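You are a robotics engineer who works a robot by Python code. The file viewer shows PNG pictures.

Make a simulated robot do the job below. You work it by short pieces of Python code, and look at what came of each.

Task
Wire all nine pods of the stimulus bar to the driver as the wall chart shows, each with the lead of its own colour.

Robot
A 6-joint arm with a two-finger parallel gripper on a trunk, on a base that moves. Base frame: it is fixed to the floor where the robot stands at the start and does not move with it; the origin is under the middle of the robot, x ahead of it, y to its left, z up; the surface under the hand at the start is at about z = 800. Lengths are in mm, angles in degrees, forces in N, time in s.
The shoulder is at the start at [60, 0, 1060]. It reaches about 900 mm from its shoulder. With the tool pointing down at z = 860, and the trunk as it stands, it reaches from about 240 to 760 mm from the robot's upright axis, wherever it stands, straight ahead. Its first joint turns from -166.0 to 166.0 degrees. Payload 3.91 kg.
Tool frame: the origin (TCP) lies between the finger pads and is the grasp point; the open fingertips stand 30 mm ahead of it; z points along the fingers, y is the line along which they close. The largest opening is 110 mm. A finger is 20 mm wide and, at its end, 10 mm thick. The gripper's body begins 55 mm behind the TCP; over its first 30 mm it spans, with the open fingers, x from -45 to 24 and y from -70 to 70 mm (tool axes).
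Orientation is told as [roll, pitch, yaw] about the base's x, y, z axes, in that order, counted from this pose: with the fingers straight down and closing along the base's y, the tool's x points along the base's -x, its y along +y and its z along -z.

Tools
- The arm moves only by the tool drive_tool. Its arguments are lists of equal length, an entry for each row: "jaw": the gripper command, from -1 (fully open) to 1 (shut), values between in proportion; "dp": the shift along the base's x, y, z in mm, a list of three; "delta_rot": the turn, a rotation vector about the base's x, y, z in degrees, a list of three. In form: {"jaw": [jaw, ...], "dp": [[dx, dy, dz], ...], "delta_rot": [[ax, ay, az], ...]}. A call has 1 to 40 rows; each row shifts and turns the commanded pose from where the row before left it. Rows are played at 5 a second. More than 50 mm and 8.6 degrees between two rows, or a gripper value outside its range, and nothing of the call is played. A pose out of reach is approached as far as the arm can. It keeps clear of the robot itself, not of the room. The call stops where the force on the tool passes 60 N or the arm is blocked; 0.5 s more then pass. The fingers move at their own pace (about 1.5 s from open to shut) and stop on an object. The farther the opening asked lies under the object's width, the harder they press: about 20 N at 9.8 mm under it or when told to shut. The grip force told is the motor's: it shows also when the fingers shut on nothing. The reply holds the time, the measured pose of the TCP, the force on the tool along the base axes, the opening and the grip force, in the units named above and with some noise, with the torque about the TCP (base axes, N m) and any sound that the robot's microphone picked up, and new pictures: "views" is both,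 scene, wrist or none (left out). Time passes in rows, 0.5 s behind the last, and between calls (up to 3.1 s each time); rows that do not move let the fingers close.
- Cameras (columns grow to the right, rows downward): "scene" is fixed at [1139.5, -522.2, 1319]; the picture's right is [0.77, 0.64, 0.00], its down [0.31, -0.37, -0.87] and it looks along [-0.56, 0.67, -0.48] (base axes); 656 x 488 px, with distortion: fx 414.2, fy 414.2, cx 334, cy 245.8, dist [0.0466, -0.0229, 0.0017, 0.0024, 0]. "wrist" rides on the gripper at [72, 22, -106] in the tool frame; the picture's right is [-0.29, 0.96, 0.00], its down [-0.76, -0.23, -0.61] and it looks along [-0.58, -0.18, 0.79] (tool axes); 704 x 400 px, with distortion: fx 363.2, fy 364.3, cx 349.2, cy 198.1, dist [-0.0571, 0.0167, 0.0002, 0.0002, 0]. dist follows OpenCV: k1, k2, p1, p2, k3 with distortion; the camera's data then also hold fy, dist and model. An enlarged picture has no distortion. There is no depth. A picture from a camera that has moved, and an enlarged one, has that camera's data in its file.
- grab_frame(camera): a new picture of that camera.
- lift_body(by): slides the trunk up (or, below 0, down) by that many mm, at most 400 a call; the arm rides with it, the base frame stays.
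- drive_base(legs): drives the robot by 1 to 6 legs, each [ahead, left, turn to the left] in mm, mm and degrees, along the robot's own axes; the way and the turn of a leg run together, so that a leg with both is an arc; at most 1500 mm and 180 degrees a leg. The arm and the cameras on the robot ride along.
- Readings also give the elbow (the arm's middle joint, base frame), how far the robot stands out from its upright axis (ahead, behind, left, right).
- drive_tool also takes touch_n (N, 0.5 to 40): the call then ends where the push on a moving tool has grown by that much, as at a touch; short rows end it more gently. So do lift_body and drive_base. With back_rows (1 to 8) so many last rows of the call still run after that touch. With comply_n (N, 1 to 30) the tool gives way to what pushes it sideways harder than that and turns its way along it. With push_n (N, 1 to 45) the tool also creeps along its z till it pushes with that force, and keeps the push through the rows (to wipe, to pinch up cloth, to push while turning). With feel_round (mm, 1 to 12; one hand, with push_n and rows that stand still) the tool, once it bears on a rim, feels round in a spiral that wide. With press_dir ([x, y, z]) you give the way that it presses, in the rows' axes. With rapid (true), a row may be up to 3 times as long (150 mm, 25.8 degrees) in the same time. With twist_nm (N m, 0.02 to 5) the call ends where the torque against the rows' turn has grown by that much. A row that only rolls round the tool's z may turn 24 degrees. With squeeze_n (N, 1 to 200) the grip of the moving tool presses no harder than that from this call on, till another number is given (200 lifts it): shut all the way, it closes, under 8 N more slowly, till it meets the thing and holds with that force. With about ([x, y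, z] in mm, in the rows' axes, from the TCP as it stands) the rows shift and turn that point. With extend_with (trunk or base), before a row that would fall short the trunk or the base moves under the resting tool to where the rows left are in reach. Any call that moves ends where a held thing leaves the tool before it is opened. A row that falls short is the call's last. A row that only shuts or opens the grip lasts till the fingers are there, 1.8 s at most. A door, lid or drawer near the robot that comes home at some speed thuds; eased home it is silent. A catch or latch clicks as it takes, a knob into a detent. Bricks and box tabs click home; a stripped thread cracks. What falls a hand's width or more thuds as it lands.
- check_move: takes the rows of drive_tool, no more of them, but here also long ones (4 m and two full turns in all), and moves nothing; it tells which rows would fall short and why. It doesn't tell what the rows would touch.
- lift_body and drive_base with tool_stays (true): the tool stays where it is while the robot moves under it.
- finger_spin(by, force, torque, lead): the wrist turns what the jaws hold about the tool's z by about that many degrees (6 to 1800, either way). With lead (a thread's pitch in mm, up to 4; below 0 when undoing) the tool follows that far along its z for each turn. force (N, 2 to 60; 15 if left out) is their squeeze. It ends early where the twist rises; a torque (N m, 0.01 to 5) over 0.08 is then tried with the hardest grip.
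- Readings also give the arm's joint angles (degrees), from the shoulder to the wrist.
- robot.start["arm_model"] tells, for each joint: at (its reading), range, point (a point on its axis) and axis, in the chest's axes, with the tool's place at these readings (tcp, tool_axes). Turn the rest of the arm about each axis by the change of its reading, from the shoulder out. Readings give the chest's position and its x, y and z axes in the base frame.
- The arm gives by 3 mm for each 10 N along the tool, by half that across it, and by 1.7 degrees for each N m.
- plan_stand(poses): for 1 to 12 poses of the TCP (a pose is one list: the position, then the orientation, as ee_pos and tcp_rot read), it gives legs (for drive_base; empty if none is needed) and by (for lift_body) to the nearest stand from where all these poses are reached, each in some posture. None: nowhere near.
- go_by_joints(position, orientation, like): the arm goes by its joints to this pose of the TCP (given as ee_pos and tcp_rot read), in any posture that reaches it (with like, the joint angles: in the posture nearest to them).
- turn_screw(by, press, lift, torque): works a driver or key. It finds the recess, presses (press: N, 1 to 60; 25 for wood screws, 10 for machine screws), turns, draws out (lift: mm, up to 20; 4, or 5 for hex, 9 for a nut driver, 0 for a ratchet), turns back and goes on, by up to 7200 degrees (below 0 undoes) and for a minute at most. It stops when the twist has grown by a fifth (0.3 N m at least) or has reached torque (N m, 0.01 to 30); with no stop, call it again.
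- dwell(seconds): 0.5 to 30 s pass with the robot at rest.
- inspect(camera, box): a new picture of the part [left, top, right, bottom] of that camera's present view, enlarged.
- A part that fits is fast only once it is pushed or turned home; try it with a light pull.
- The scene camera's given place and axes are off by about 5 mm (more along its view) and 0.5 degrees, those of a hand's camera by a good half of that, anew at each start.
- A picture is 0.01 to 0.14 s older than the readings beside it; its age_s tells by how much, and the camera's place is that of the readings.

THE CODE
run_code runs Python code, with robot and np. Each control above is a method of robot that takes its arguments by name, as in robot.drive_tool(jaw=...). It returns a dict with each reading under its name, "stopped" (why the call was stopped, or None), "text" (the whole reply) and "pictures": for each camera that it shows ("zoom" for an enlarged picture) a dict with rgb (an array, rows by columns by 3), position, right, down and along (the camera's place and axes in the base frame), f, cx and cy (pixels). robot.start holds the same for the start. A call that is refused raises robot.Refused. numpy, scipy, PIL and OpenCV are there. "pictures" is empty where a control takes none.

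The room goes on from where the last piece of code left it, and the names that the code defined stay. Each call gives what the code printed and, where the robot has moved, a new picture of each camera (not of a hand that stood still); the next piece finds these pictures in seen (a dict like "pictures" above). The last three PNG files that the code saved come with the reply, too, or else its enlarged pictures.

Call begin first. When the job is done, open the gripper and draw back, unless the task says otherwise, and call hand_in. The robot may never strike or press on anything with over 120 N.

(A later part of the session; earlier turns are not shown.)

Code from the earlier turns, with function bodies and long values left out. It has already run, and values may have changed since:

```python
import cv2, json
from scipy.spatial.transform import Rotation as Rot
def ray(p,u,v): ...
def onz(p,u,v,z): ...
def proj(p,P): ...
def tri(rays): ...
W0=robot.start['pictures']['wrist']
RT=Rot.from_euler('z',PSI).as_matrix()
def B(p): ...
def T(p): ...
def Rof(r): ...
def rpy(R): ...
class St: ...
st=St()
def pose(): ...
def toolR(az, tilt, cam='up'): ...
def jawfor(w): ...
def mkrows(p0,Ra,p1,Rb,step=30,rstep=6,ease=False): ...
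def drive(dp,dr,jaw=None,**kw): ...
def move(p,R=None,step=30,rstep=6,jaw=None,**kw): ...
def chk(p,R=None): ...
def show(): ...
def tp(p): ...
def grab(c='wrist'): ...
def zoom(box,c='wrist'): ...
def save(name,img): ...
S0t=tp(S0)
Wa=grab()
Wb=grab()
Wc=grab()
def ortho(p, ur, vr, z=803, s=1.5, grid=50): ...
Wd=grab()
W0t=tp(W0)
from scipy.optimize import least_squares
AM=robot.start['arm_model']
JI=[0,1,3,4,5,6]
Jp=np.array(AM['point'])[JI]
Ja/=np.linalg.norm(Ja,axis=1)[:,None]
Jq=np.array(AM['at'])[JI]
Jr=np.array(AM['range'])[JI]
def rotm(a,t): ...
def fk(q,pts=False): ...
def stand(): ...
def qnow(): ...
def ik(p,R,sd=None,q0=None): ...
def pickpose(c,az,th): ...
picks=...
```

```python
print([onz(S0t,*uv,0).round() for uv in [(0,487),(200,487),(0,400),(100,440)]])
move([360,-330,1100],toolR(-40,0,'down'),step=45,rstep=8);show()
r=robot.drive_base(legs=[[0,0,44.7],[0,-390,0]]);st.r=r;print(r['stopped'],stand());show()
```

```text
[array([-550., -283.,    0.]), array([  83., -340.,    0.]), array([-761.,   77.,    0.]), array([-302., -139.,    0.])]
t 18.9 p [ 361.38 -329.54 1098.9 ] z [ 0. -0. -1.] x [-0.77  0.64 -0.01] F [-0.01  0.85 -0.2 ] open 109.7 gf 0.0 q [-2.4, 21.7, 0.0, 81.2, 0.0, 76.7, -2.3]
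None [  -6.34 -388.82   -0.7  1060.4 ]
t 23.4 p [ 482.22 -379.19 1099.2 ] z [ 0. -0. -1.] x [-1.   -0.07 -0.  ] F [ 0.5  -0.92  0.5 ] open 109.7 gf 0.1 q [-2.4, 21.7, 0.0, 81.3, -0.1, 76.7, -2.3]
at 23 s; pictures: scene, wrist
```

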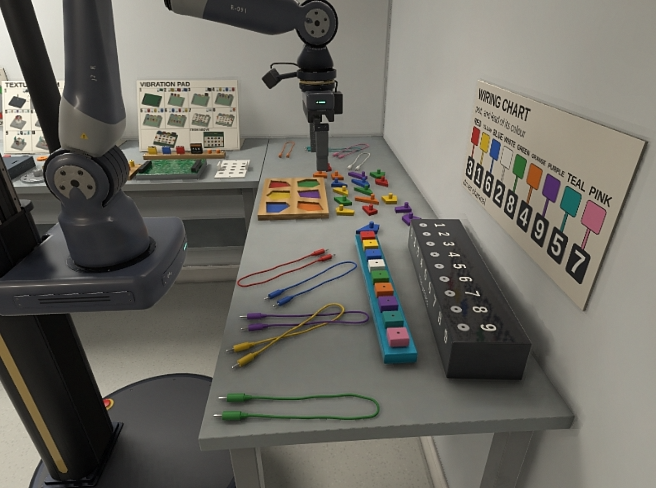

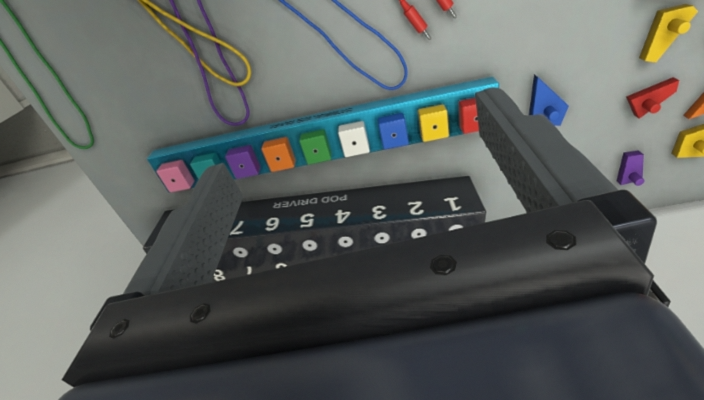

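```python
Z=zoom([240,20,380,180],'scene');save('a',Z['rgb'])
CAL=[]
def settle(s=0.6):
    st.r=robot.dwell(seconds=s)
def snap():
    settle();w=grab();w['pose']=pose();return w
views=[((600,-430,1040),0,0),((600,-300,1000),20,0),((600,-560,1000),-20,0),((620,-520,1020),-70,0),((620,-360,1020),70,0),((560,-400,960),0,30),((570,-560,960),10,30),((570,-290,960),-10,30)]
for c,az,t in views:
    print(ik(c,toolR(az,t,'down')))
ims=[]
for c,az,t in views:
    move(c,toolR(az,t,'down'),step=40,rstep=7);w=snap();CAL.append(w);show();ims.append(w['rgb'])
save('b',np.vstack([np.hstack(ims[0:2]),np.hstack(ims[2:4])]))
save('c',np.vstack([np.hstack(ims[4:6]),np.hstack(ims[6:8])]))
```

```text
(array([ 3.46, 43.12, 59.39, -0.03, 77.52, -4.15]), np.float64(37.479294070466295))
(array([-10.06,  46.34,  61.03,  -0.03,  72.67, -10.63]), np.float64(42.331806926261194))
(array([16.55, 49.23, 55.84, -0.04, 74.96,  2.76]), np.float64(40.04368900477361))
(array([12.2 , 49.62, 51.55, -0.03, 78.85, 57.1 ]), np.float64(36.15139398778568))
(array([ -3.75,  47.28,  55.74,  -0.03,  77.01, -66.94]), np.float64(37.990881909183216))
(array([ 0.69, 32.94, 98.56,  2.11, 18.54, -3.23]), np.float64(53.435010446859096))
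(array([ 23.58,  38.9 ,  87.91,  32.2 ,  31.82, -58.71]), np.float64(64.08997257689809))
(array([-16.53,  36.13,  92.94, -29.25,  26.5 ,  49.35]), np.float64(59.064658482849495))
t 25.9 p [ 601.15 -429.2  1040.8 ] z [ 0.  0. -1.] x [-1.  0.  0.] F [-0.11  0.02 -0.13] open 109.7 gf 0.2 q [3.2, 42.7, 0.0, 59.7, 0.0, 77.6, -3.9]
t 27.9 p [ 600.6  -299.87 1000.3 ] z [-0. -0. -1.] x [-0.94 -0.34  0.  ] F [ 0.16 -0.05 -0.17] open 109.7 gf 0.0 q [-10.2, 46.0, 0.0, 61.4, 0.0, 72.7, -10.9]
t 30.6 p [ 600.07 -558.04  998.  ] z [ 0.  0. -1.] x [-0.94  0.34 -0.  ] F [-0.27  0.04 -0.13] open 109.7 gf 0.0 q [16.2, 48.7, 0.0, 56.9, 0.2, 74.3, 2.8]
t 33.2 p [ 619.62 -521.42 1022.1 ] z [-0. -0. -1.] x [-0.34  0.94 -0.  ] F [ 0.35 -0.08  0.29] open 109.7 gf 0.1 q [12.1, 49.0, 0.0, 52.2, -0.2, 78.9, 56.9]
t 38.2 p [ 617.43 -360.28 1020.  ] z [-0.01  0.   -1.  ] x [-0.35 -0.94  0.  ] F [-0.12 -0.06  0.25] open 109.7 gf 0.1 q [-3.9, 46.7, 0.0, 56.5, 0.2, 77.1, -66.7]
t 41.9 p [ 560.22 -399.79  958.2 ] z [ 0.5  -0.01 -0.87] x [-0.87 -0.   -0.5 ] F [ 0.2  -0.06  0.32] open 109.7 gf 0.1 q [0.3, 32.8, 0.0, 98.7, 1.0, 18.6, -2.2]
t 44.0 p [ 570.74 -559.31  961.2 ] z [ 0.5   0.09 -0.86] x [-0.85 -0.14 -0.5 ] F [-0.43 -0.12  0.12] open 109.7 gf 0.0 q [23.4, 38.5, 0.0, 88.1, 32.9, 32.1, -59.1]
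t 46.3 p [ 568.   -289.49  959.4 ] z [ 0.49 -0.09 -0.87] x [-0.85  0.14 -0.5 ] F [ 0.07 -0.11 -0.01] open 109.7 gf 0.0 q [-16.7, 35.7, 0.0, 93.4, -29.3, 26.4, 49.2]
at 46 s; pictures: scene, wrist, a.png, b.png, c.png
```

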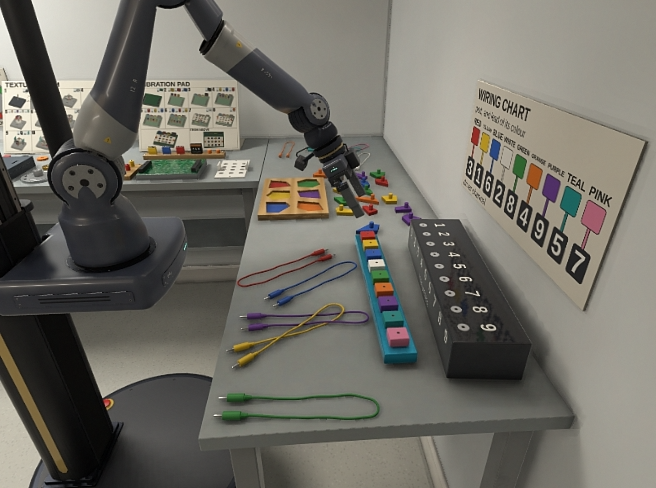

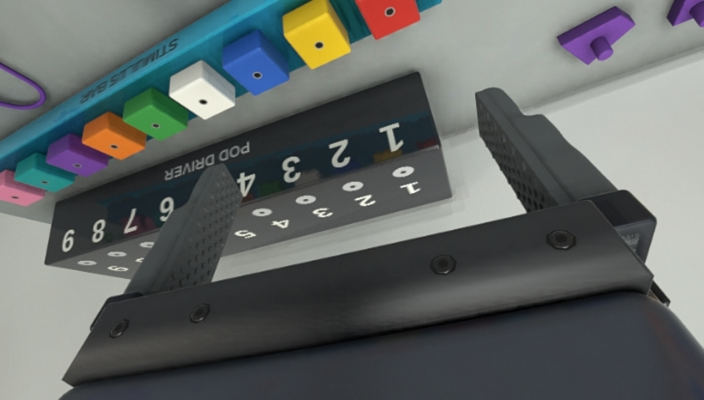

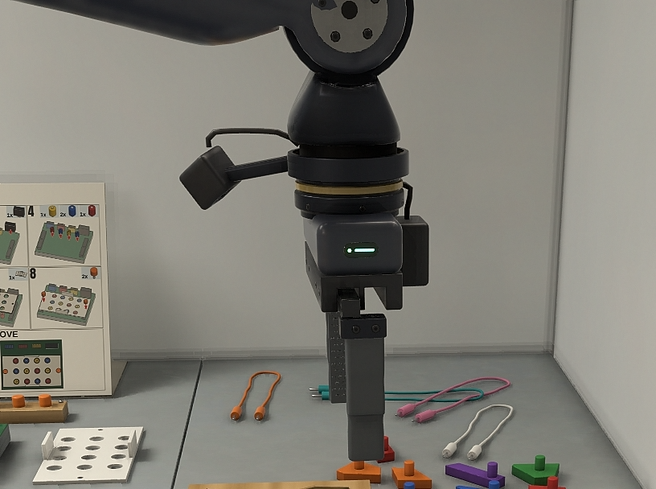

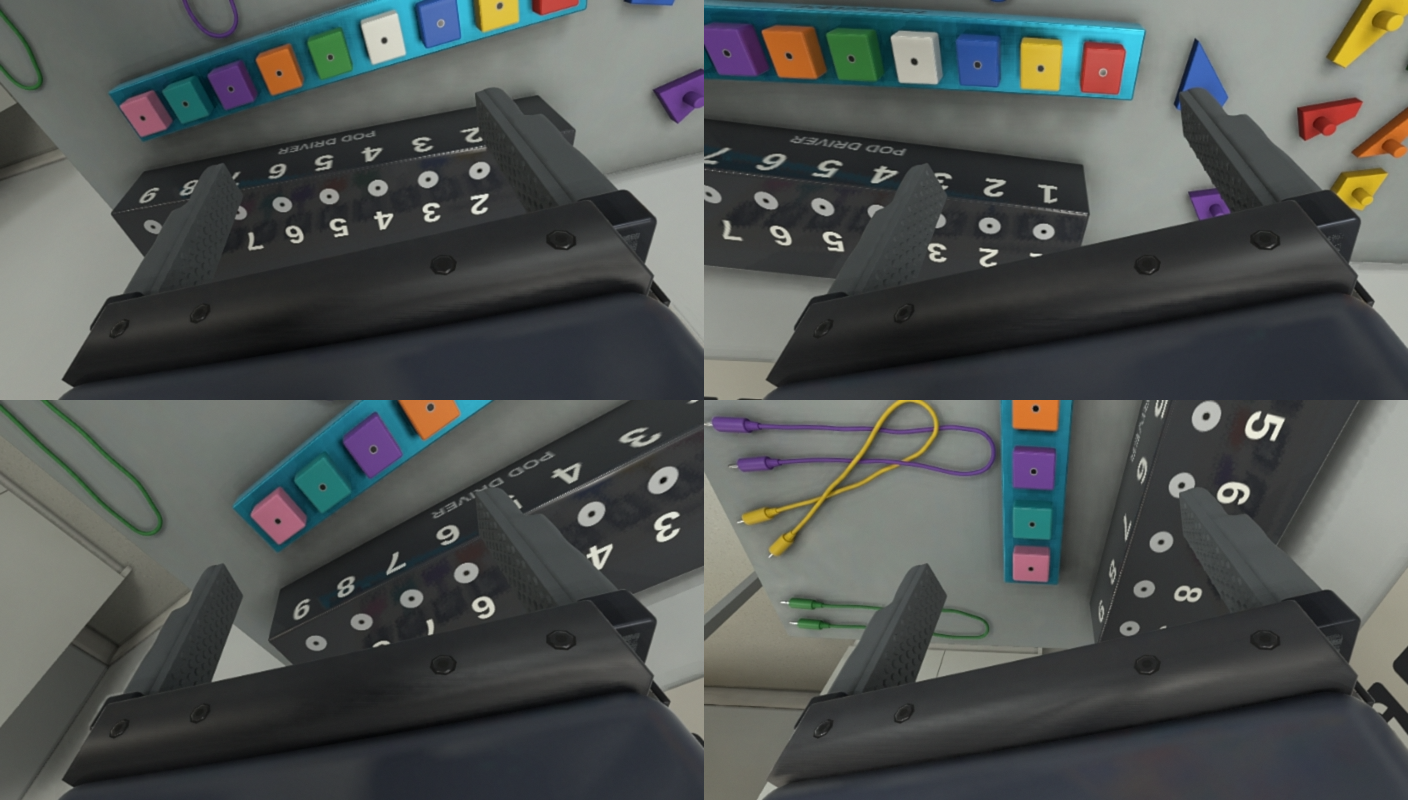

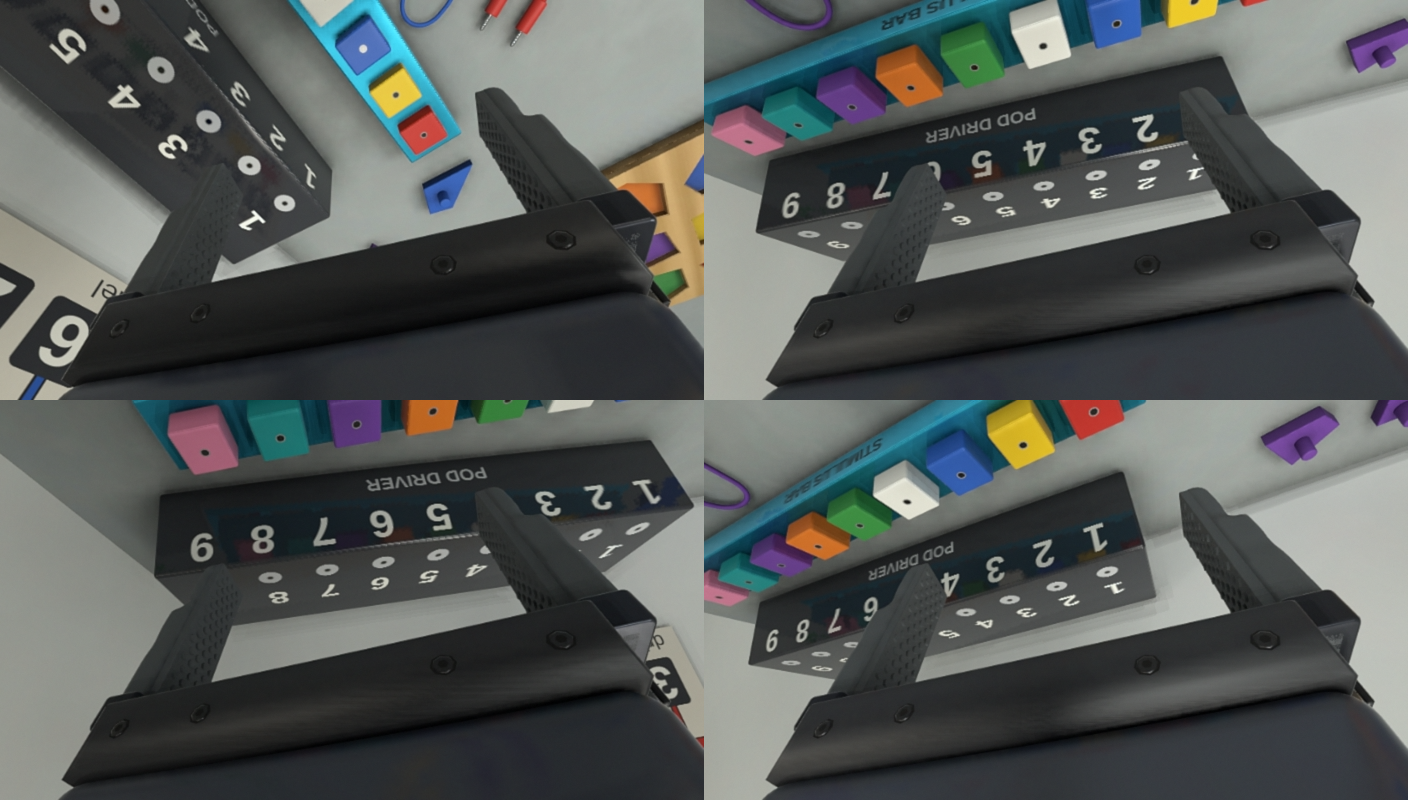

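```python
obs={0:dict(p2=(500,6),p3=(441,23),p4=(384,40),p5=(330,57),p6=(279,73),p7=(231,89),p8=(185,104),p9=(142,118),d2=(480,170),d3=(428,179),d4=(378,188),d5=(329,196),d6=(282,204),d9=(153,226)),
1:dict(p1=(1103,72),p2=(1041,68),p3=(977,65),p4=(914,61),p5=(851,58),p6=(789,56),p7=(727,53),d1=(1043,231),d2=(989,226),d4=(879,213),d5=(822,206),d6=(767,200)),
2:dict(p6=(430,407),p7=(373,449),p8=(323,487),p9=(277,521),d3=(663,480),d4=(591,513),d6=(466,573),d7=(411,598),d8=(361,622),d9=(315,643)),
3:dict(p6=(1035,408),p7=(1033,471),p8=(1032,524),p9=(1031,569),d5=(1206,416),d7=(1161,541),d8=(1144,589),d9=(1129,628)),
4:dict(p2=(396,95),p1=(424,134),d5=(104,10),d4=(160,69),d3=(208,121),d2=(249,165),d1=(284,203)),
5:dict(p3=(1116,23),p4=(1043,45),p5=(974,67),p6=(910,87),p7=(851,106),p8=(798,125),p9=(749,141),d2=(1149,163),d3=(1096,175),d4=(1043,185),d5=(993,196),d8=(852,226),d9=(809,234)),
6:dict(p6=(433,411),p7=(357,424),p8=(281,438),p9=(205,452),d1=(637,528),d2=(590,535),d5=(437,554),d6=(383,562),d7=(327,570),d8=(270,577)),
7:dict(p1=(1093,412),p2=(1023,445),p3=(961,475),p4=(907,501),p5=(859,525),p6=(818,546),p7=(781,565),p8=(749,582),d1=(1106,572),d2=(1057,586),d3=(1009,599),d4=(965,611))}
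def darkc(img,u,v,r=3.5):
    g=img.astype(float).max(2)
    for it in range(4):
        y,x=np.mgrid[max(0,int(v-r-1)):int(v+r+2),max(0,int(u-r-1)):int(u+r+2)]
        m=np.clip(r+.5-np.hypot(x-u,y-v),0,1);w=g[y,x];lo=w[m>.5].min();hi=np.percentile(w[m>.5],75)
        k=np.clip((lo+.6*(hi-lo))-w,0,None)*m;u=(k*x).sum()/k.sum();v=(k*y).sum()/k.sum()
    return np.array([u,v])
O=[]
for i,d in obs.items():
    for n,(u,v) in d.items():
        u%=704;v%=400;O.append((i,n,darkc(CAL[i]['rgb'],u,v)))
names=['p%d'%i for i in range(1,10)]+['d%d'%i for i in range(1,10)]
X0=np.array([tri([ray(CAL[i],*uv) for i,m,uv in O if m==n])[0] for n in names])
for w in CAL:
    p,R=w['pose'];print(R.T@(w['position']-p),R.T@w['along']*100)
def corr(w,c):
    C=np.column_stack([w['right'],w['down'],w['along']]);q=dict(w)
    q['position']=w['position']+C@c[:3];C=C@Rot.from_rotvec(c[3:6],degrees=True).as_matrix()
    q['right'],q['down'],q['along']=C.T;return q
def res(x):
    X=x[6:].reshape(-1,3);cs=[corr(w,x[:6]) for w in CAL]
    return np.concatenate([proj(cs[i],X[names.index(n)])-uv for i,n,uv in O])
x0=np.r_[np.zeros(6),X0.ravel()];print('rms0',res(x0).std())
s=least_squares(res,x0,loss='soft_l1',f_scale=.5);print('rms',res(s.x).std(),s.x[:6])
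XS=s.x[6:].reshape(-1,3);print(XS)
e=res(s.x).reshape(-1,2)
for i in range(8): print(i,e[[k for k,o in enumerate(O) if o[0]==i]].mean(0),e[[k for k,o in enumerate(O) if o[0]==i]].std(0))
```

```text
[  72.79   23.   -106.2 ] [-58.19 -17.77  79.36]
[  71.06   21.47 -105.48] [-58.2  -17.48  79.42]
[  73.01   22.15 -106.29] [-58.27 -17.49  79.36]
[  73.54   21.44 -105.33] [-57.97 -17.69  79.55]
[  71.     21.33 -105.43] [-58.24 -17.87  79.31]
[  70.21   22.21 -106.55] [-58.13 -17.58  79.46]
[  71.18   21.82 -107.81] [-58.19 -17.6   79.4 ]
[  71.39   21.96 -106.88] [-57.91 -17.8   79.57]
rms0 2.048499297682026
rms 0.7876891546190802 [ 2.38 -2.93 -5.31 -0.41 -0.1   0.27]
[[ 607.61 -260.35  840.61]
 [ 607.07 -306.67  841.06]
 [ 607.   -352.66  841.88]
 [ 606.44 -398.54  842.16]
 [ 606.1  -444.52  842.18]
 [ 605.85 -490.65  842.06]
 [ 605.38 -536.76  842.14]
 [ 604.77 -582.9   842.38]
 [ 604.48 -629.12  842.25]
 [ 732.63 -298.91  880.52]
 [ 728.13 -344.82  880.76]
 [ 723.34 -390.82  880.59]
 [ 718.93 -436.43  880.93]
 [ 715.36 -481.86  880.94]
 [ 711.4  -527.97  880.73]
 [ 707.33 -573.84  880.29]
 [ 702.53 -619.46  881.53]
 [ 696.48 -662.95  884.07]]
0 [-0.23  0.06] [0.26 0.23]
1 [-0.28 -0.54] [0.22 0.44]
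2 [0.21 0.18] [0.26 0.19]
3 [-0.28  0.61] [0.35 0.33]
4 [-0.27  1.48] [0.28 0.64]
5 [-0.05 -0.7 ] [0.28 1.2 ]
6 [ 0.37 -0.69] [0.33 0.58]
7 [1.21 0.32] [1.08 0.32]
at 46 s; pictures: none, as the robot has not moved
```

```python
Cn=np.mean([w['pose'][1].T@np.column_stack([w['right'],w['down'],w['along']]) for w in CAL],0)
U_,_,V_=np.linalg.svd(Cn);Cn=U_@V_
def fromtool(w,c):
    p,R=w['pose'];q=dict(w);q['position']=p+R@(np.array([72,22,-106.])+c[:3]);C=R@Cn@Rot.from_rotvec(c[3:6],degrees=True).as_matrix()
    q['right'],q['down'],q['along']=C.T;return q
def model(m):
    # two straight rows, equal pitch
    P=[np.array(m[0:3])+i*np.array([m[3],m[4],0]) for i in range(9)]+[np.array(m[5:8])+i*np.array([m[8],m[9],0]) for i in range(9)]
    return np.array(P)
m0=[607.6,-260.4,842,-.4,-46,732.6,-299,881,-4.3,-45.8]
for fn in (corr,fromtool):
    def res2(x):
        X=model(x[6:]);cs=[fn(w,x[:6]) for w in CAL]
        return np.concatenate([proj(cs[i],X[names.index(n)])-uv for i,n,uv in O])
    s=least_squares(res2,np.r_[np.zeros(6),m0],loss='soft_l1',f_scale=.5);print(fn.__name__,'rms',res2(s.x).std(),s.x)
    e=res2(s.x).reshape(-1,2)
    for i in range(8): print(i,e[[k for k,o in enumerate(O) if o[0]==i]].mean(0),e[[k for k,o in enumerate(O) if o[0]==i]].std(0))
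# free camera per view: what do pictures alone say
def res3(x):
    X=model(np.r_[m0[:3],-.4,-46,x[48:53]]);cs=[corr(w,x[6*i:6*i+6]) for i,w in enumerate(CAL)]
    return np.concatenate([proj(cs[i],X[names.index(n)])-uv for i,n,uv in O])
s3=least_squares(res3,np.r_[np.zeros(48),m0[5:]],loss='soft_l1',f_scale=.5);print(res3(s3.x).std(),s3.x[48:]);print(s3.x[:48].reshape(8,6))
for i,w in enumerate(CAL):
    q=corr(w,s3.x[6*i:6*i+6]);p,R=w['pose'];print(R.T@(q['position']-p), R.T@(q['position']-w['position']))
```

```text
corr rms 0.8526912372666663 [   2.13   -2.31   -5.32   -0.29   -0.01    0.28  607.35 -260.26  842.12
   -0.32  -46.07  732.05 -298.7   880.76   -4.16  -45.8 ]
0 [-0.22  0.17] [0.17 0.18]
1 [-0.36 -0.54] [0.29 0.36]
2 [0.22 0.13] [0.2  0.11]
3 [-0.31  0.43] [0.27 0.14]
4 [-0.21  1.94] [0.37 0.42]
5 [-0.02 -1.  ] [0.24 1.42]
6 [ 0.38 -0.8 ] [0.41 0.53]
7 [1.19 0.46] [0.87 0.41]
fromtool rms 0.5326695382643631 [   2.59    0.25   -2.53    0.2     0.12    0.29  607.23 -262.58  840.41
   -0.36  -46.07  732.72 -300.79  878.21   -4.26  -45.89]
0 [-0.32 -0.07] [0.2  0.19]
1 [ 0.16 -0.36] [0.24 0.36]
2 [0.47 0.06] [0.13 0.1 ]
3 [-0.01  0.13] [0.29 0.15]
4 [-0.27  0.56] [0.23 0.46]
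5 [ 0.32 -0.09] [0.19 1.42]
6 [-0.23 -0.44] [0.19 0.32]
7 [-0.27  0.02] [0.27 0.21]
0.3078120842277187 [ 730.55 -298.57  886.25   -4.34  -45.77]
[[ -2.27 -17.84 -10.63  -3.23   0.63   0.8 ]
 [  3.88 -17.1   -9.51  -3.32  -0.33   0.08]
 [ -5.89 -14.89  -9.24  -2.91   1.39   1.52]
 [-17.41  -3.34  -5.89  -0.5    3.03   2.51]
 [ 14.6   -6.12  -7.48  -1.42  -2.06  -1.11]
 [ -1.9  -12.11  -9.59  -2.74   0.76   0.92]
 [  1.44 -15.54  -9.35  -3.48   0.41   0.  ]
 [ -2.3  -12.32  -7.45  -2.9    0.85   1.27]]
[  93.19   26.81 -103.78] [20.4   3.81  2.42]
[  88.49   30.76 -102.64] [17.43  9.29  2.84]
[  91.41   21.55 -104.56] [18.4  -0.6   1.73]
[  84.57    6.6  -108.  ] [ 11.02 -14.84  -2.67]
[  75.72   38.05 -107.63] [ 4.72 16.72 -2.2 ]
[  85.55   24.86 -106.82] [15.34  2.65 -0.27]
[  88.01   28.41 -105.79] [16.83  6.59  2.03]
[  85.76   23.93 -105.35] [14.37  1.97  1.53]
at 46 s; pictures: none, as the robot has not moved
```

```python
def res2(x):
    X=model(x[6:]);cs=[fromtool(w,x[:6]) for w in CAL]
    return np.concatenate([proj(cs[i],X[names.index(n)])-uv for i,n,uv in O])
e=np.linalg.norm(res2(s.x).reshape(-1,2),axis=1);print([(o[0],o[1],round(k,1)) for o,k in zip(O,e) if k>1.2])
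O=[o for o,k in zip(O,e) if k<1.5]
s=least_squares(res2,s.x);print(res2(s.x).std(),s.x)
J=s.jac;print('sd',np.sqrt(np.diag(np.linalg.inv(J.T@J)))*.5)
CC=s.x[:6].copy();SOCK=dict(zip(names,model(s.x[6:])))
def wcam(pic):
    q=dict(pic);q['pose']=pose();return fromtool(q,CC)
def wgrab(): return wcam(robot.grab_frame(camera='wrist')['pictures']['wrist'])
def wzoom(box): return wcam(robot.inspect(camera='wrist',box=[int(round(b)) for b in box])['pictures']['zoom'])
move([450,-330,1000],toolR(0,0,'down'),step=40,rstep=7);settle()
SZ=[zoom(b,'scene') for b in ([345,215,455,297],[365,270,485,360])]
for z in SZ:
    im=z['rgb'].copy()
    for n in names:
        u,v=proj(z,SOCK[n]);cv2.drawMarker(im,(int(u),int(v)),(255,0,255),0,6)
    z['im']=im
save('a',np.hstack([z['im'] for z in SZ]))
W=wgrab();uv=proj(W,(495,-295,808));print(uv)
Zr=wzoom([uv[0]-75,uv[1]-42,uv[0]+75,uv[1]+42]);save('b',Zr['rgb'])
print(SOCK)
```

```text
[(1, 'p1', np.float64(1.3)), (4, 'p2', np.float64(1.2)), (4, 'p1', np.float64(1.3)), (5, 'd8', np.float64(4.4)), (5, 'd9', np.float64(2.0))]
0.38502238054370874 [   2.7     0.35   -2.49    0.16    0.1     0.27  607.24 -262.65  840.4
   -0.36  -46.07  732.82 -300.78  878.16   -4.27  -45.89]
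sd [0.46 0.25 0.38 0.09 0.05 0.03 0.16 0.16 0.26 0.03 0.03 0.21 0.2  0.24
 0.04 0.04]
[402.81  82.5 ]
{'p1': array([ 607.24, -262.65,  840.4 ]), 'p2': array([ 606.87, -308.72,  840.4 ]), 'p3': array([ 606.51, -354.79,  840.4 ]), 'p4': array([ 606.15, -400.86,  840.4 ]), 'p5': array([ 605.78, -446.93,  840.4 ]), 'p6': array([ 605.42, -493.  ,  840.4 ]), 'p7': array([ 605.05, -539.07,  840.4 ]), 'p8': array([ 604.69, -585.14,  840.4 ]), 'p9': array([ 604.33, -631.21,  840.4 ]), 'd1': array([ 732.82, -300.78,  878.16]), 'd2': array([ 728.55, -346.67,  878.16]), 'd3': array([ 724.27, -392.57,  878.16]), 'd4': array([ 720.  , -438.46,  878.16]), 'd5': array([ 715.73, -484.36,  878.16]), 'd6': array([ 711.46, -530.25,  878.16]), 'd7': array([ 707.18, -576.14,  878.16]), 'd8': array([ 702.91, -622.04,  878.16]), 'd9': array([ 698.64, -667.93,  878.16])}
at 48 s; pictures: scene, wrist, a.png, b.png
```

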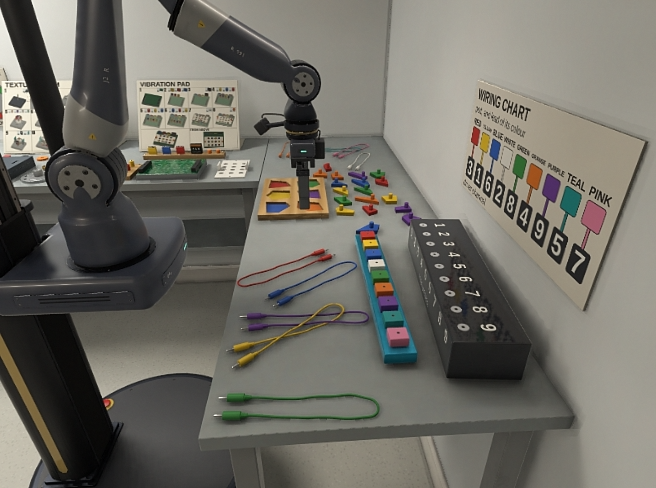

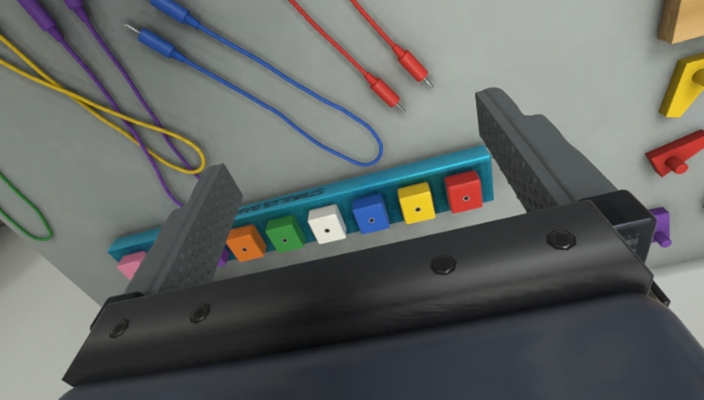

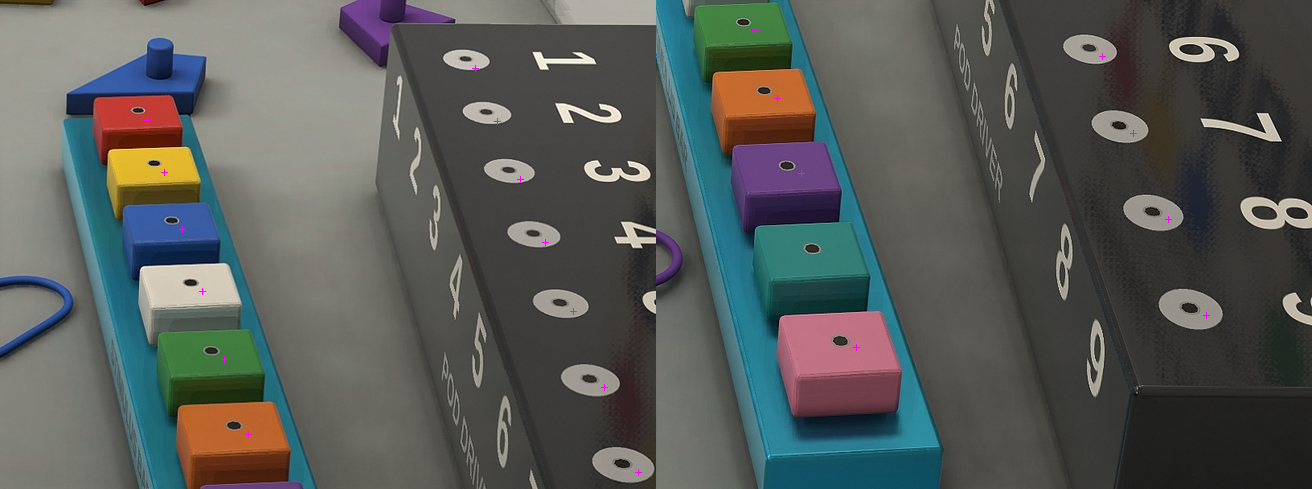

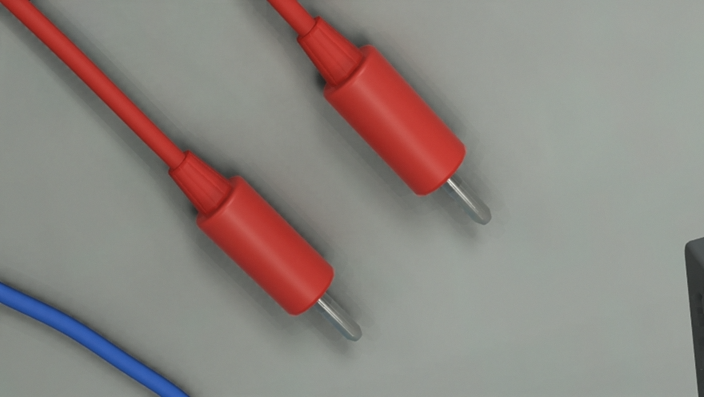

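```python
so=[(0,'p1',(138,110)),(0,'p2',(154,162)),(0,'p3',(171,220)),(0,'p4',(190,282)),(0,'p5',(211,351)),(0,'p6',(234,425)),(0,'d1',(466,59)),(0,'d2',(486,112)),(0,'d3',(508,170)),(0,'d4',(533,233)),(0,'d5',(559,302)),(0,'d6',(590,379)),(0,'d7',(622,463)),
(1,'p7',(787-656,165)),(1,'p8',(812-656,248)),(1,'p9',(840-656,341)),(1,'d8',(1152-656,211)),(1,'d9',(1189-656,307))]
so=[(i,n,darkc(SZ[i]['rgb'],*uv,r=10)) for i,n,uv in so]
def rs(c): return np.r_[np.concatenate([proj(corr(SZ[i],c),SOCK[n])-uv for i,n,uv in so])/1.0,c[:3]/6,c[3:]/.5]
s4=least_squares(rs,np.zeros(6));SC=s4.x;print(SC,rs(SC)[:-6].reshape(-1,2).round(1).tolist())
def szoom(box): return corr(zoom(box,'scene'),SC)
def sgrab(): return corr(grab('scene'),SC)
S1=sgrab()
Zs=szoom([290,235,345,276]);save('a',Zs['rgb'])
save('b',ortho(Zr,(455,535),(-340,-255),z=807,s=10,grid=10))
print([onz(Zr,*uv,807) for uv in [(358,339),(487,222)]])
```

```text
[ 9.   -2.63  1.07 -0.38 -0.25  0.16] [[-0.1, -0.4], [-0.2, -0.4], [-0.1, -0.2], [-0.0, -0.1], [0.1, 0.0], [0.1, -0.1], [-0.3, 3.2], [0.1, -0.7], [0.0, -0.8], [0.1, -0.7], [0.1, -0.4], [0.0, -0.1], [0.1, -0.0], [0.1, 0.0], [0.1, 0.2], [0.2, 0.2], [-0.2, 0.1], [-0.1, 0.3]]
[array([ 522.87, -299.02,  807.  ]), array([ 507.35, -271.32,  807.  ])]
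at 48 s; pictures: a.png, b.png
```

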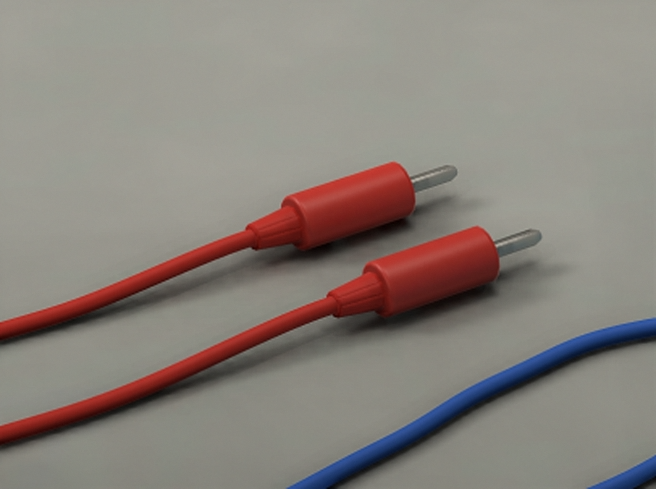

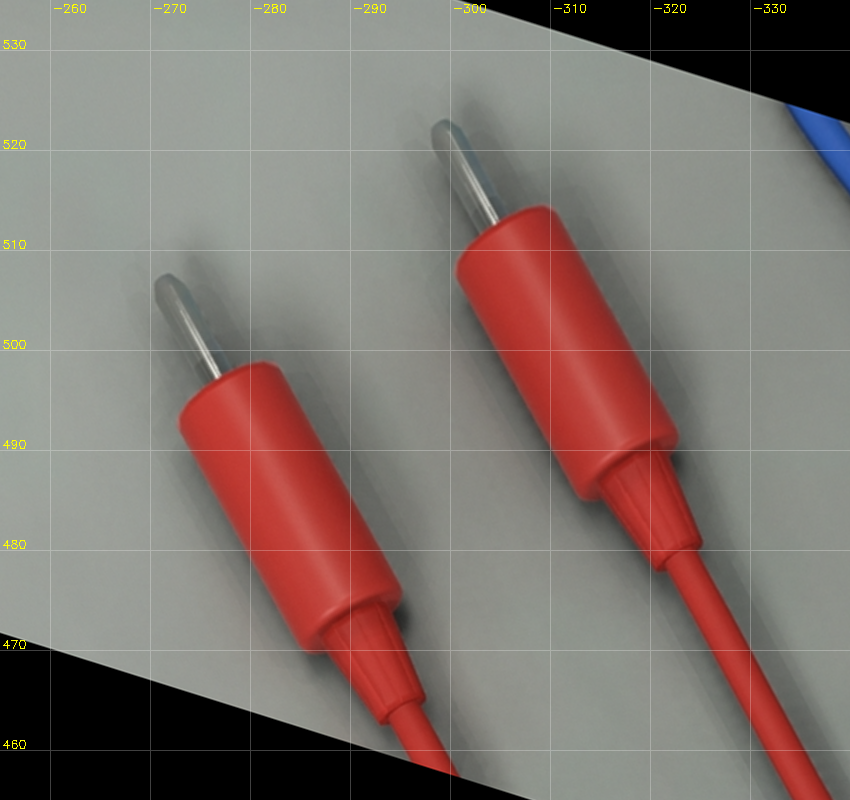

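```python
print(tri([ray(Zr,358,339),ray(Zs,541,234)]),tri([ray(Zr,487,222),ray(Zs,457,170)]))
print(tri([ray(Zr,179,160),ray(Zs,334,303)]),tri([ray(Zr,308,27),ray(Zs,253,236)]))
def Rz(d): return Rot.from_euler('z',d,degrees=True).as_matrix()
def segs(way,step=30,rstep=6,start=None):
    p0,Ra=start or pose();out=[]
    for p1,Rb in way:
        p1=np.array(p1,float);rv=Rot.from_matrix(Rb@Ra.T).as_rotvec()
        n=max(1,int(np.ceil(max(np.linalg.norm(p1-p0)/step,np.degrees(np.linalg.norm(rv))/rstep))))
        for k in range(1,n+1): out.append((p0+(p1-p0)*k/n,Rot.from_rotvec(rv*k/n).as_matrix()@Ra))
        p0,Ra=p1,Rb
    return out
def simpath(way,q0=None,start=None,sd=None,verbose=True):
    q=qnow() if q0 is None else q0;mm=99;mj=0;m6=999
    for p,R in segs(way,20,3,start):
        q2,m=ik(p,R,sd,q);mj=max(mj,np.abs(q2-q).max());q=q2;mm=min(mm,m);m6=min(m6,abs(q[4]))
    if verbose: print('margin %.0f maxjump %.0f min|q6| %.0f end'%(mm,mj,m6),q.round())
    return mm,mj,q
def follow(way,step=30,rstep=6,jaw=None,**kw):
    p0,Ra=pose();dp=[];dr=[]
    for p,R in segs(way,step,rstep):
        dp.append(B(p-p0).tolist());dr.append((RT@Rot.from_matrix(R@Ra.T).as_rotvec(degrees=True)).tolist());p0,Ra=p,R
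    return drive(dp,dr,jaw,**kw)
def fine(p,R,tol=.3,n=3,**kw):
    for i in range(n):
        p0,Ra=pose()
        if np.linalg.norm(p0-p)<tol and np.degrees(Rot.from_matrix(R@Ra.T).magnitude())<.3: break
        dp,dr=mkrows(p0,Ra,p,R,15,4);drive(dp+[[0,0,0]]*2,dr+[[0,0,0]]*2,**kw)
        if st.r['stopped']:break
    return pose()[0]-p
def grip(w,n=1,**kw):
    return drive([[0,0,0]]*n,[[0,0,0]]*n,jaw=(1.0 if w is None else jawfor(w)),**kw)
grip(22);show()
W=wgrab();Zf=wzoom([280,80,430,180]);save('a',Zf['rgb'])
p,R=pose();u=proj(S1,p);Zs=szoom([u[0]-55,u[1]-50,u[0]+55,u[1]+32]);save('b',Zs['rgb'])
c=np.array([450,-330,950.])
way=[(c,toolR(-76,0,'down')),(c,toolR(28,0,'up')),((470,-330,900),toolR(28,55,'up'))]
simpath(way)
way=[(c,toolR(70,0,'down')),(c,toolR(-60,0,'up')),((470,-330,900),toolR(28,55,'up'))]
simpath(way)
```

```text
(array([ 523.53, -299.04,  804.64]), [np.float64(0.42219034782373177), np.float64(0.42219034782361803)]) (array([ 508.03, -271.1 ,  804.55]), [np.float64(0.34400016365456526), np.float64(0.3440001636547445)])
(array([ 479.72, -322.87,  804.65]), [np.float64(0.18284079528207053), np.float64(0.1828407952819051)]) (array([ 464.27, -295.12,  804.68]), [np.float64(0.1342500302286252), np.float64(0.1342500302287037)])
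t 49.7 p [ 452.95 -329.82 1002.2 ] z [-0. -0. -1.] x [-1.    0.01  0.  ] F [ 0.11 -0.1   0.27] open 21.8 gf 0.1 q [-9.5, 25.2, 0.0, 95.0, -0.1, 60.0, 9.0]
margin 11 maxjump 20 min|q6| 14 end [  3.  42. 125. 141.  44.  10.]
margin -55 maxjump 80 min|q6| 1 end [   3.   42.  125. -219.   44.   10.]
at 50 s; pictures: scene, wrist, a.png, b.png
```

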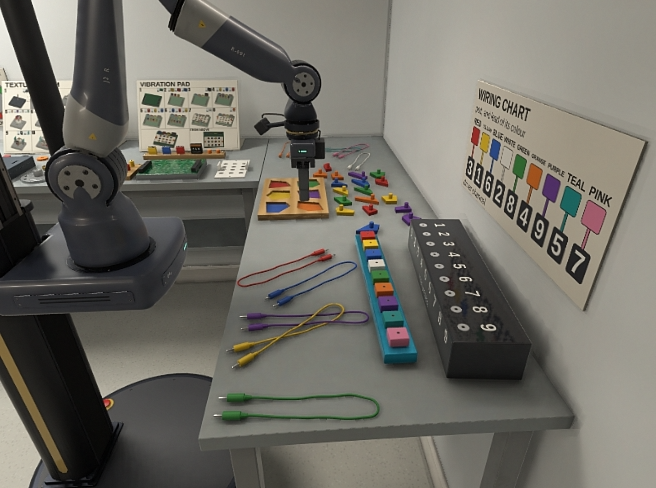

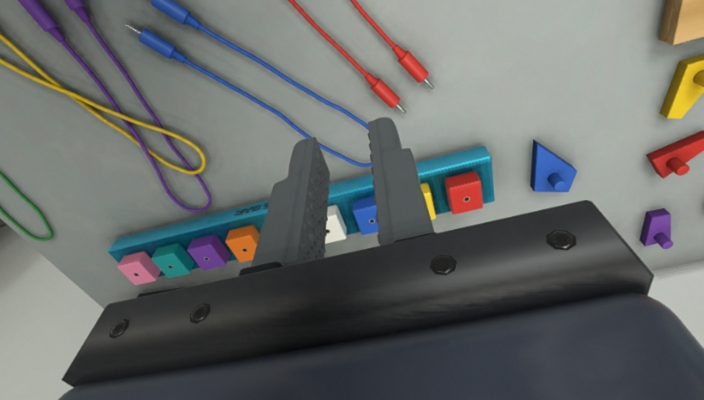

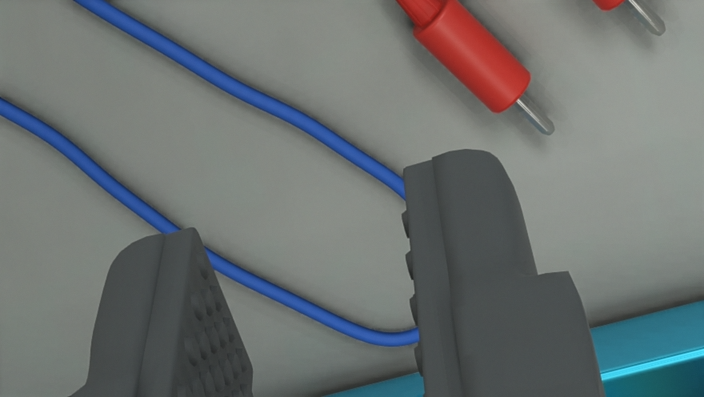

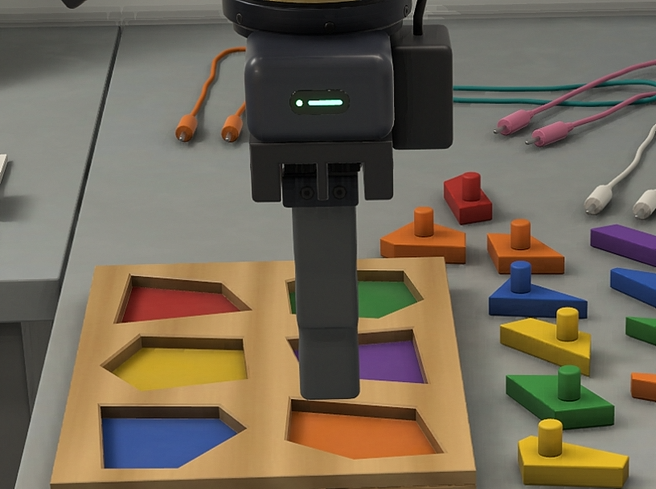

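```python
ZA=804.6; LP=42.0  # axis height on the table; tip to rear of body
def grasp_geom(th,sC=12.0,h=5.4):
    t=np.radians(th);a=np.array([np.cos(t),0,np.sin(t)]);b=np.array([np.sin(t),0,-np.cos(t)])
    return np.array([-10,0,30.])+(LP-sC)*a+h*b,a
def pick_pose(tip,az,th=55,sC=12.0,h=5.4):
    R=toolR(az,th,'up');tt,a=grasp_geom(th,sC,h);return np.array(tip,float)-R@tt,R
def ins_pose(sock,az=0,th=55,up=0):
    R=toolR(az,90-th,'down');tt,a=grasp_geom(th);return np.array(sock)+[0,0,up-14]-R@tt,R
tips=dict(red=((523.5,-299,ZA),28),blue=((385,-492,ZA),-143),yel=((325,-655,ZA),-140),yel2=((311,-613,ZA),-165),pur=((322,-522,ZA),180),grn=((313,-715,ZA),180),side=((430,-150,ZA),90),side2=((430,-650,ZA),-90))
for zc in (900,960,1020):
    sd=stand();sd[3]=zc;print(zc)
    for n,(c,az) in tips.items(): print('  ',n,*ik(*pick_pose(c,az),sd))
    for n in ('p1','p4','p9','d1','d3','d9'): print('  ',n,*ik(*ins_pose(SOCK[n]),sd))
```

```text
900
   red [  1.56  24.89 123.18 125.71  30.52  31.62] 28.823154661229438
   blue [ -3.92  48.28  78.   -27.78 102.13 -27.28] 12.873140457018394
   yel [ 15.35  42.61  89.24 -42.88  87.63 -38.21] 27.36682619964472
   yel2 [ 19.    47.15  80.22 -28.37 100.81 -27.41] 14.192696550043323
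   pur [ 14.54  47.98  78.57 -13.04 107.08 -12.74] 7.921159645655209
   grn [ 33.64  57.41  59.64 -29.49 109.99 -32.31] 5.01267761751599
   side [ -4.21  34.52 105.04  67.75  62.01  47.19] 46.959260158223344
   side2 [  5.88  34.68 104.73 -69.65  60.25 -48.16] 47.27216641113816
   p1 [-17.73  29.78  89.02 -20.32  28.96  32.02] 62.98085967356816
   p4 [ 0.8  27.14 93.04  2.   24.86 -3.06] 58.95538395458627
   p9 [ 29.6   35.54  79.78  28.63  37.06 -49.14] 72.2192429843734
   d1 [-10.06  43.34  59.68  -7.94  42.64  13.53] 57.68175375922688
   d3 [-0.42 40.86 63.88  0.21 40.29 -0.4 ] 61.88026538381929
   d9 [ 28.03  48.25  51.1   20.73  51.   -37.59] 49.096691109685736
960
   red [  1.57  37.   123.63 139.13  39.07  15.35] 24.869187539767267
   blue [ -3.92  54.92  78.34 -27.27  95.94 -24.02] 19.064435628782633
   yel [ 15.36  50.    89.57 -43.36  81.98 -32.91] 33.01549876997089
   yel2 [ 19.    53.92  80.56 -27.92  94.54 -24.03] 20.46482955593258
   pur [ 14.55  54.66  78.91 -12.67 100.24 -11.14] 14.758217149494854
   grn [ 33.65  63.2   59.99 -28.56 104.61 -29.19] 10.39161644272194
   side [ -4.21  43.46 105.41  72.72  58.86  37.12] 46.59241302184709
   side2 [  5.89  43.58 105.09 -75.01  57.42 -37.84] 46.906216175707655
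   p1 [-17.72  35.74  92.23 -28.54  20.6   41.05] 59.77481857871106
   p4 [ 0.81 33.4  96.3   3.18 15.36 -4.32] 55.69878744105087
   p9 [ 29.61  40.89  82.93  35.48  29.84 -57.33] 69.06586585706283
   d1 [-10.06  47.09  64.11  -9.49  34.56  15.51] 62.113745228026616
   d3 [-0.42 44.8  68.22  0.26 32.01 -0.47] 66.21962976893829
   d9 [ 28.03  51.59  55.81  23.54  43.55 -41.72] 53.80863999897425
1020
   red [  1.58  49.65 121.81 146.1   47.7    5.79] 17.90372426075973
   blue [ -3.92  62.28  77.   -27.12  90.58 -21.27] 24.420801971912837
   yel [ 15.36  58.08  88.22 -44.23  77.12 -28.18] 37.8753405084815
   yel2 [ 19.01  61.41  79.22 -27.83  89.1  -21.16] 25.899857831186722
   pur [ 14.55  62.05  77.57 -12.5   94.33  -9.82] 20.66551362973783
   grn [ 33.65  69.8   58.56 -28.03 100.06 -26.69] 14.938528676680619
   side [ -4.2   53.06 103.93  77.67  56.78  27.84] 48.06681091263469
   side2 [  5.89  53.14 103.62 -80.24  55.68 -28.37] 48.37692168483622
   p1 [-17.72  42.84  93.74 -45.46  13.63  58.7 ] 58.25977509867998
   p4 [ 0.81 40.86 97.85  7.6   6.39 -8.8 ] 54.1541712978765
   p9 [ 29.61  47.31  84.41  45.67  23.81 -68.73] 67.58575711757403
   d1 [-10.05  51.95  66.73 -11.8   27.2   18.2 ] 64.73278896577271
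   d3 [-0.42 49.87 70.8   0.34 24.37 -0.56] 68.13362688716326
   d9 [ 28.03  56.09  58.56  27.21  36.99 -46.53] 56.55990156072181
at 50 s; pictures: none, as the robot has not moved
```

```python
move([450,-330,1090],step=40)
r=robot.lift_body(by=-110);st.r=r;print(r['stopped'],stand());show()
tip=np.array([523.5,-299,ZA]);az=28.4
pp,Rp=pick_pose(tip,az)
c=np.array([470,-330,950.])
way=[(c,toolR(-76,0,'down')),(c,toolR(50,0,'up')),(c,toolR(50,50,'up')),(pp+[0,0,45],Rp)]
mm,mj,q=simpath(way)
if mm>3 and mj<20:
    follow(way,step=30,rstep=7);print(fine(pp+[0,0,45],Rp));show()
    W=wgrab();uv=proj(W,tip-15*np.array([np.cos(np.radians(az)),np.sin(np.radians(az)),0]));Zr=wzoom([uv[0]-88,uv[1]-50,uv[0]+88,uv[1]+50]);save('a',Zr['rgb']);print(proj(Zr,tip))
```

```text
None [  -4.99 -388.74   -0.7   949.8 ]
t 52.7 p [ 447.93 -329.79  978.1 ] z [-0. -0. -1.] x [-1.    0.01  0.  ] F [ 0.63  0.5  -0.3 ] open 21.8 gf 0.0 q [-9.5, 18.1, 0.0, 88.1, 0.0, 74.0, 9.0]
margin 29 maxjump 10 min|q6| 31 end [  2.  26. 123. 126.  31.  30.]
[-0.42  1.15  1.4 ]
t 61.4 p [ 480.12 -321.08  871.  ] z [ 0.72  0.39 -0.57] x [0.5  0.27 0.82] F [-0.13 -0.02  0.04] open 21.8 gf 0.2 q [1.7, 25.9, 0.0, 123.4, 126.5, 31.9, 30.2]
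[329.93 105.65]
at 61 s; pictures: scene, wrist, a.png
```

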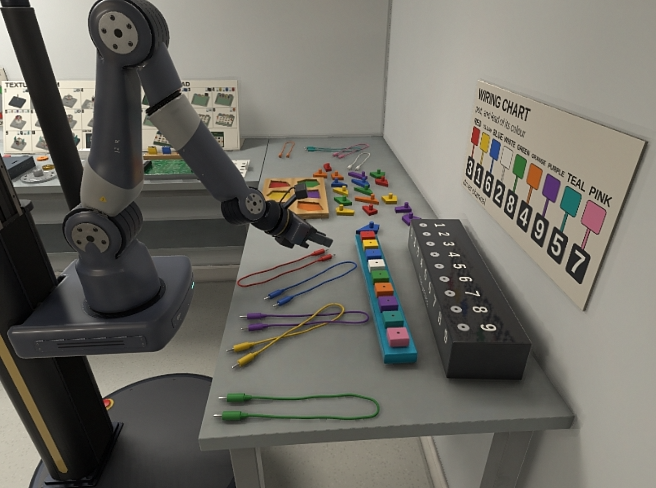

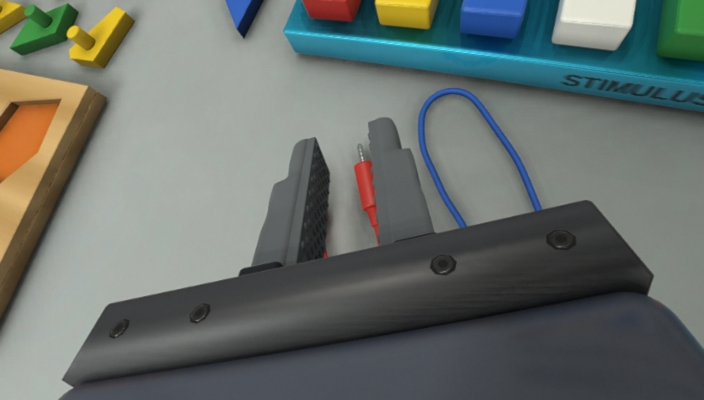

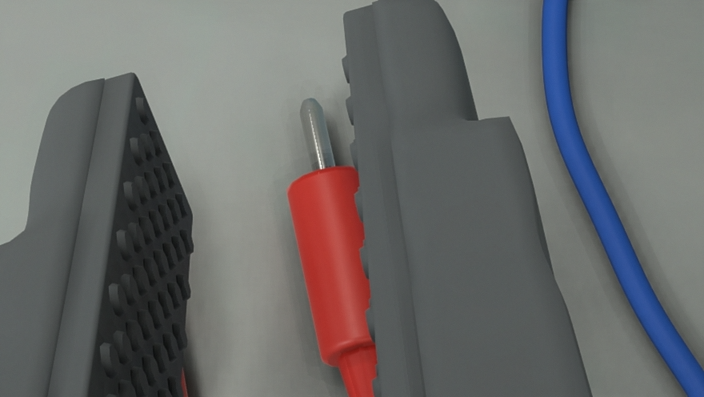

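```python
p,R=Zf['pose']
for y in (10.9,-10.9): print(proj(Zf,p+R@np.array([10,y,30])), proj(Zf,p+R@np.array([-10,y,30])))
p,R=Zr['pose']
for y in (10.9,-10.9): print(proj(Zr,p+R@np.array([10,y,30])), proj(Zr,p+R@np.array([-10,y,30])))
print(onz(Zr,310,98,ZA))
def step(d,n=1,wait=2,**kw):
    return drive([B(np.array(d,float)/n).tolist()]*n+[[0,0,0]]*wait,[[0,0,0]]*(n+wait),**kw)
def tipc(img,ref):
    r=cv2.matchTemplate(img,ref,cv2.TM_CCOEFF_NORMED);return np.array(cv2.minMaxLoc(r)[3])
box=[uv[0]-88,uv[1]-50,uv[0]+88,uv[1]+50]
ref=np.ascontiguousarray(Zr['rgb'][88:200,285:335]);off=np.array([310-285,98-88])
for d in [(0,0,0),(0,1,0),(0,1,0),(0,-1,0),(0,-1,0),(0,0,-1),(0,0,-1),(0,0,2),(1,0,0),(-1,0,0),(0,0,0)]:
    p0=pose()[0];step(d);p1=pose()[0];z=wzoom(box);u=tipc(np.ascontiguousarray(z['rgb']),ref)+off
    print(d,p1-p0,p1,'tip',onz(z,*u,ZA),st.r['tcp_rot'])
```

```text
[399.88 162.7 ] [446.65 319.44]
[203.94 218.  ] [263.4  367.26]
[340.12   7.85] [387.05 165.14]
[143.52  63.35] [203.17 213.11]
[ 524.06 -295.67  804.6 ]
(0, 0, 0) [0.07 0.07 0.  ] [ 480.19 -321.01  871.  ] tip [ 524.01 -295.8   804.6 ] [-0.4, 55.3, -107.4]
(0, 1, 0) [0. 0. 0.] [ 480.19 -321.01  871.  ] tip [ 524.13 -295.6   804.6 ] [-0.4, 55.3, -107.4]
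(0, 1, 0) [0.91 1.49 0.1 ] [ 481.1  -319.51  871.1 ] tip [ 524.16 -295.95  804.6 ] [-0.4, 55.3, -107.4]
(0, -1, 0) [-0.48 -2.2  -2.1 ] [ 480.62 -321.71  869.  ] tip [ 523.11 -297.71  804.6 ] [-0.4, 55.3, -107.4]
(0, -1, 0) [-0.77 -0.92  0.3 ] [ 479.84 -322.63  869.3 ] tip [ 523.43 -297.74  804.6 ] [-0.4, 55.3, -107.4]
(0, 0, -1) [-0.5   1.06 -2.1 ] [ 479.34 -321.58  867.2 ] tip [ 522.73 -296.78  804.6 ] [-0.5, 55.3, -107.4]
(0, 0, -1) [-0.07 -0.64  0.6 ] [ 479.28 -322.21  867.8 ] tip [ 523.6  -296.66  804.6 ] [-0.5, 55.3, -107.4]
(0, 0, 2) [0.77 1.07 2.  ] [ 480.05 -321.15  869.8 ] tip [ 523.98 -296.03  804.6 ] [-0.4, 55.3, -107.4]
(1, 0, 0) [ 2.34 -0.9   0.8 ] [ 482.39 -322.05  870.6 ] tip [ 524.82 -297.38  804.6 ] [-0.4, 55.3, -107.4]
(-1, 0, 0) [-1.69 -0.86 -0.2 ] [ 480.69 -322.91  870.4 ] tip [ 523.97 -297.4   804.6 ] [-0.5, 55.3, -107.4]
(0, 0, 0) [0.  0.  0.1] [ 480.69 -322.91  870.5 ] tip [ 524.07 -297.49  804.6 ] [-0.4, 55.3, -107.4]
at 69 s; pictures: scene, wrist, 107_zoom.png, 109_zoom.png, 111_zoom.png
```

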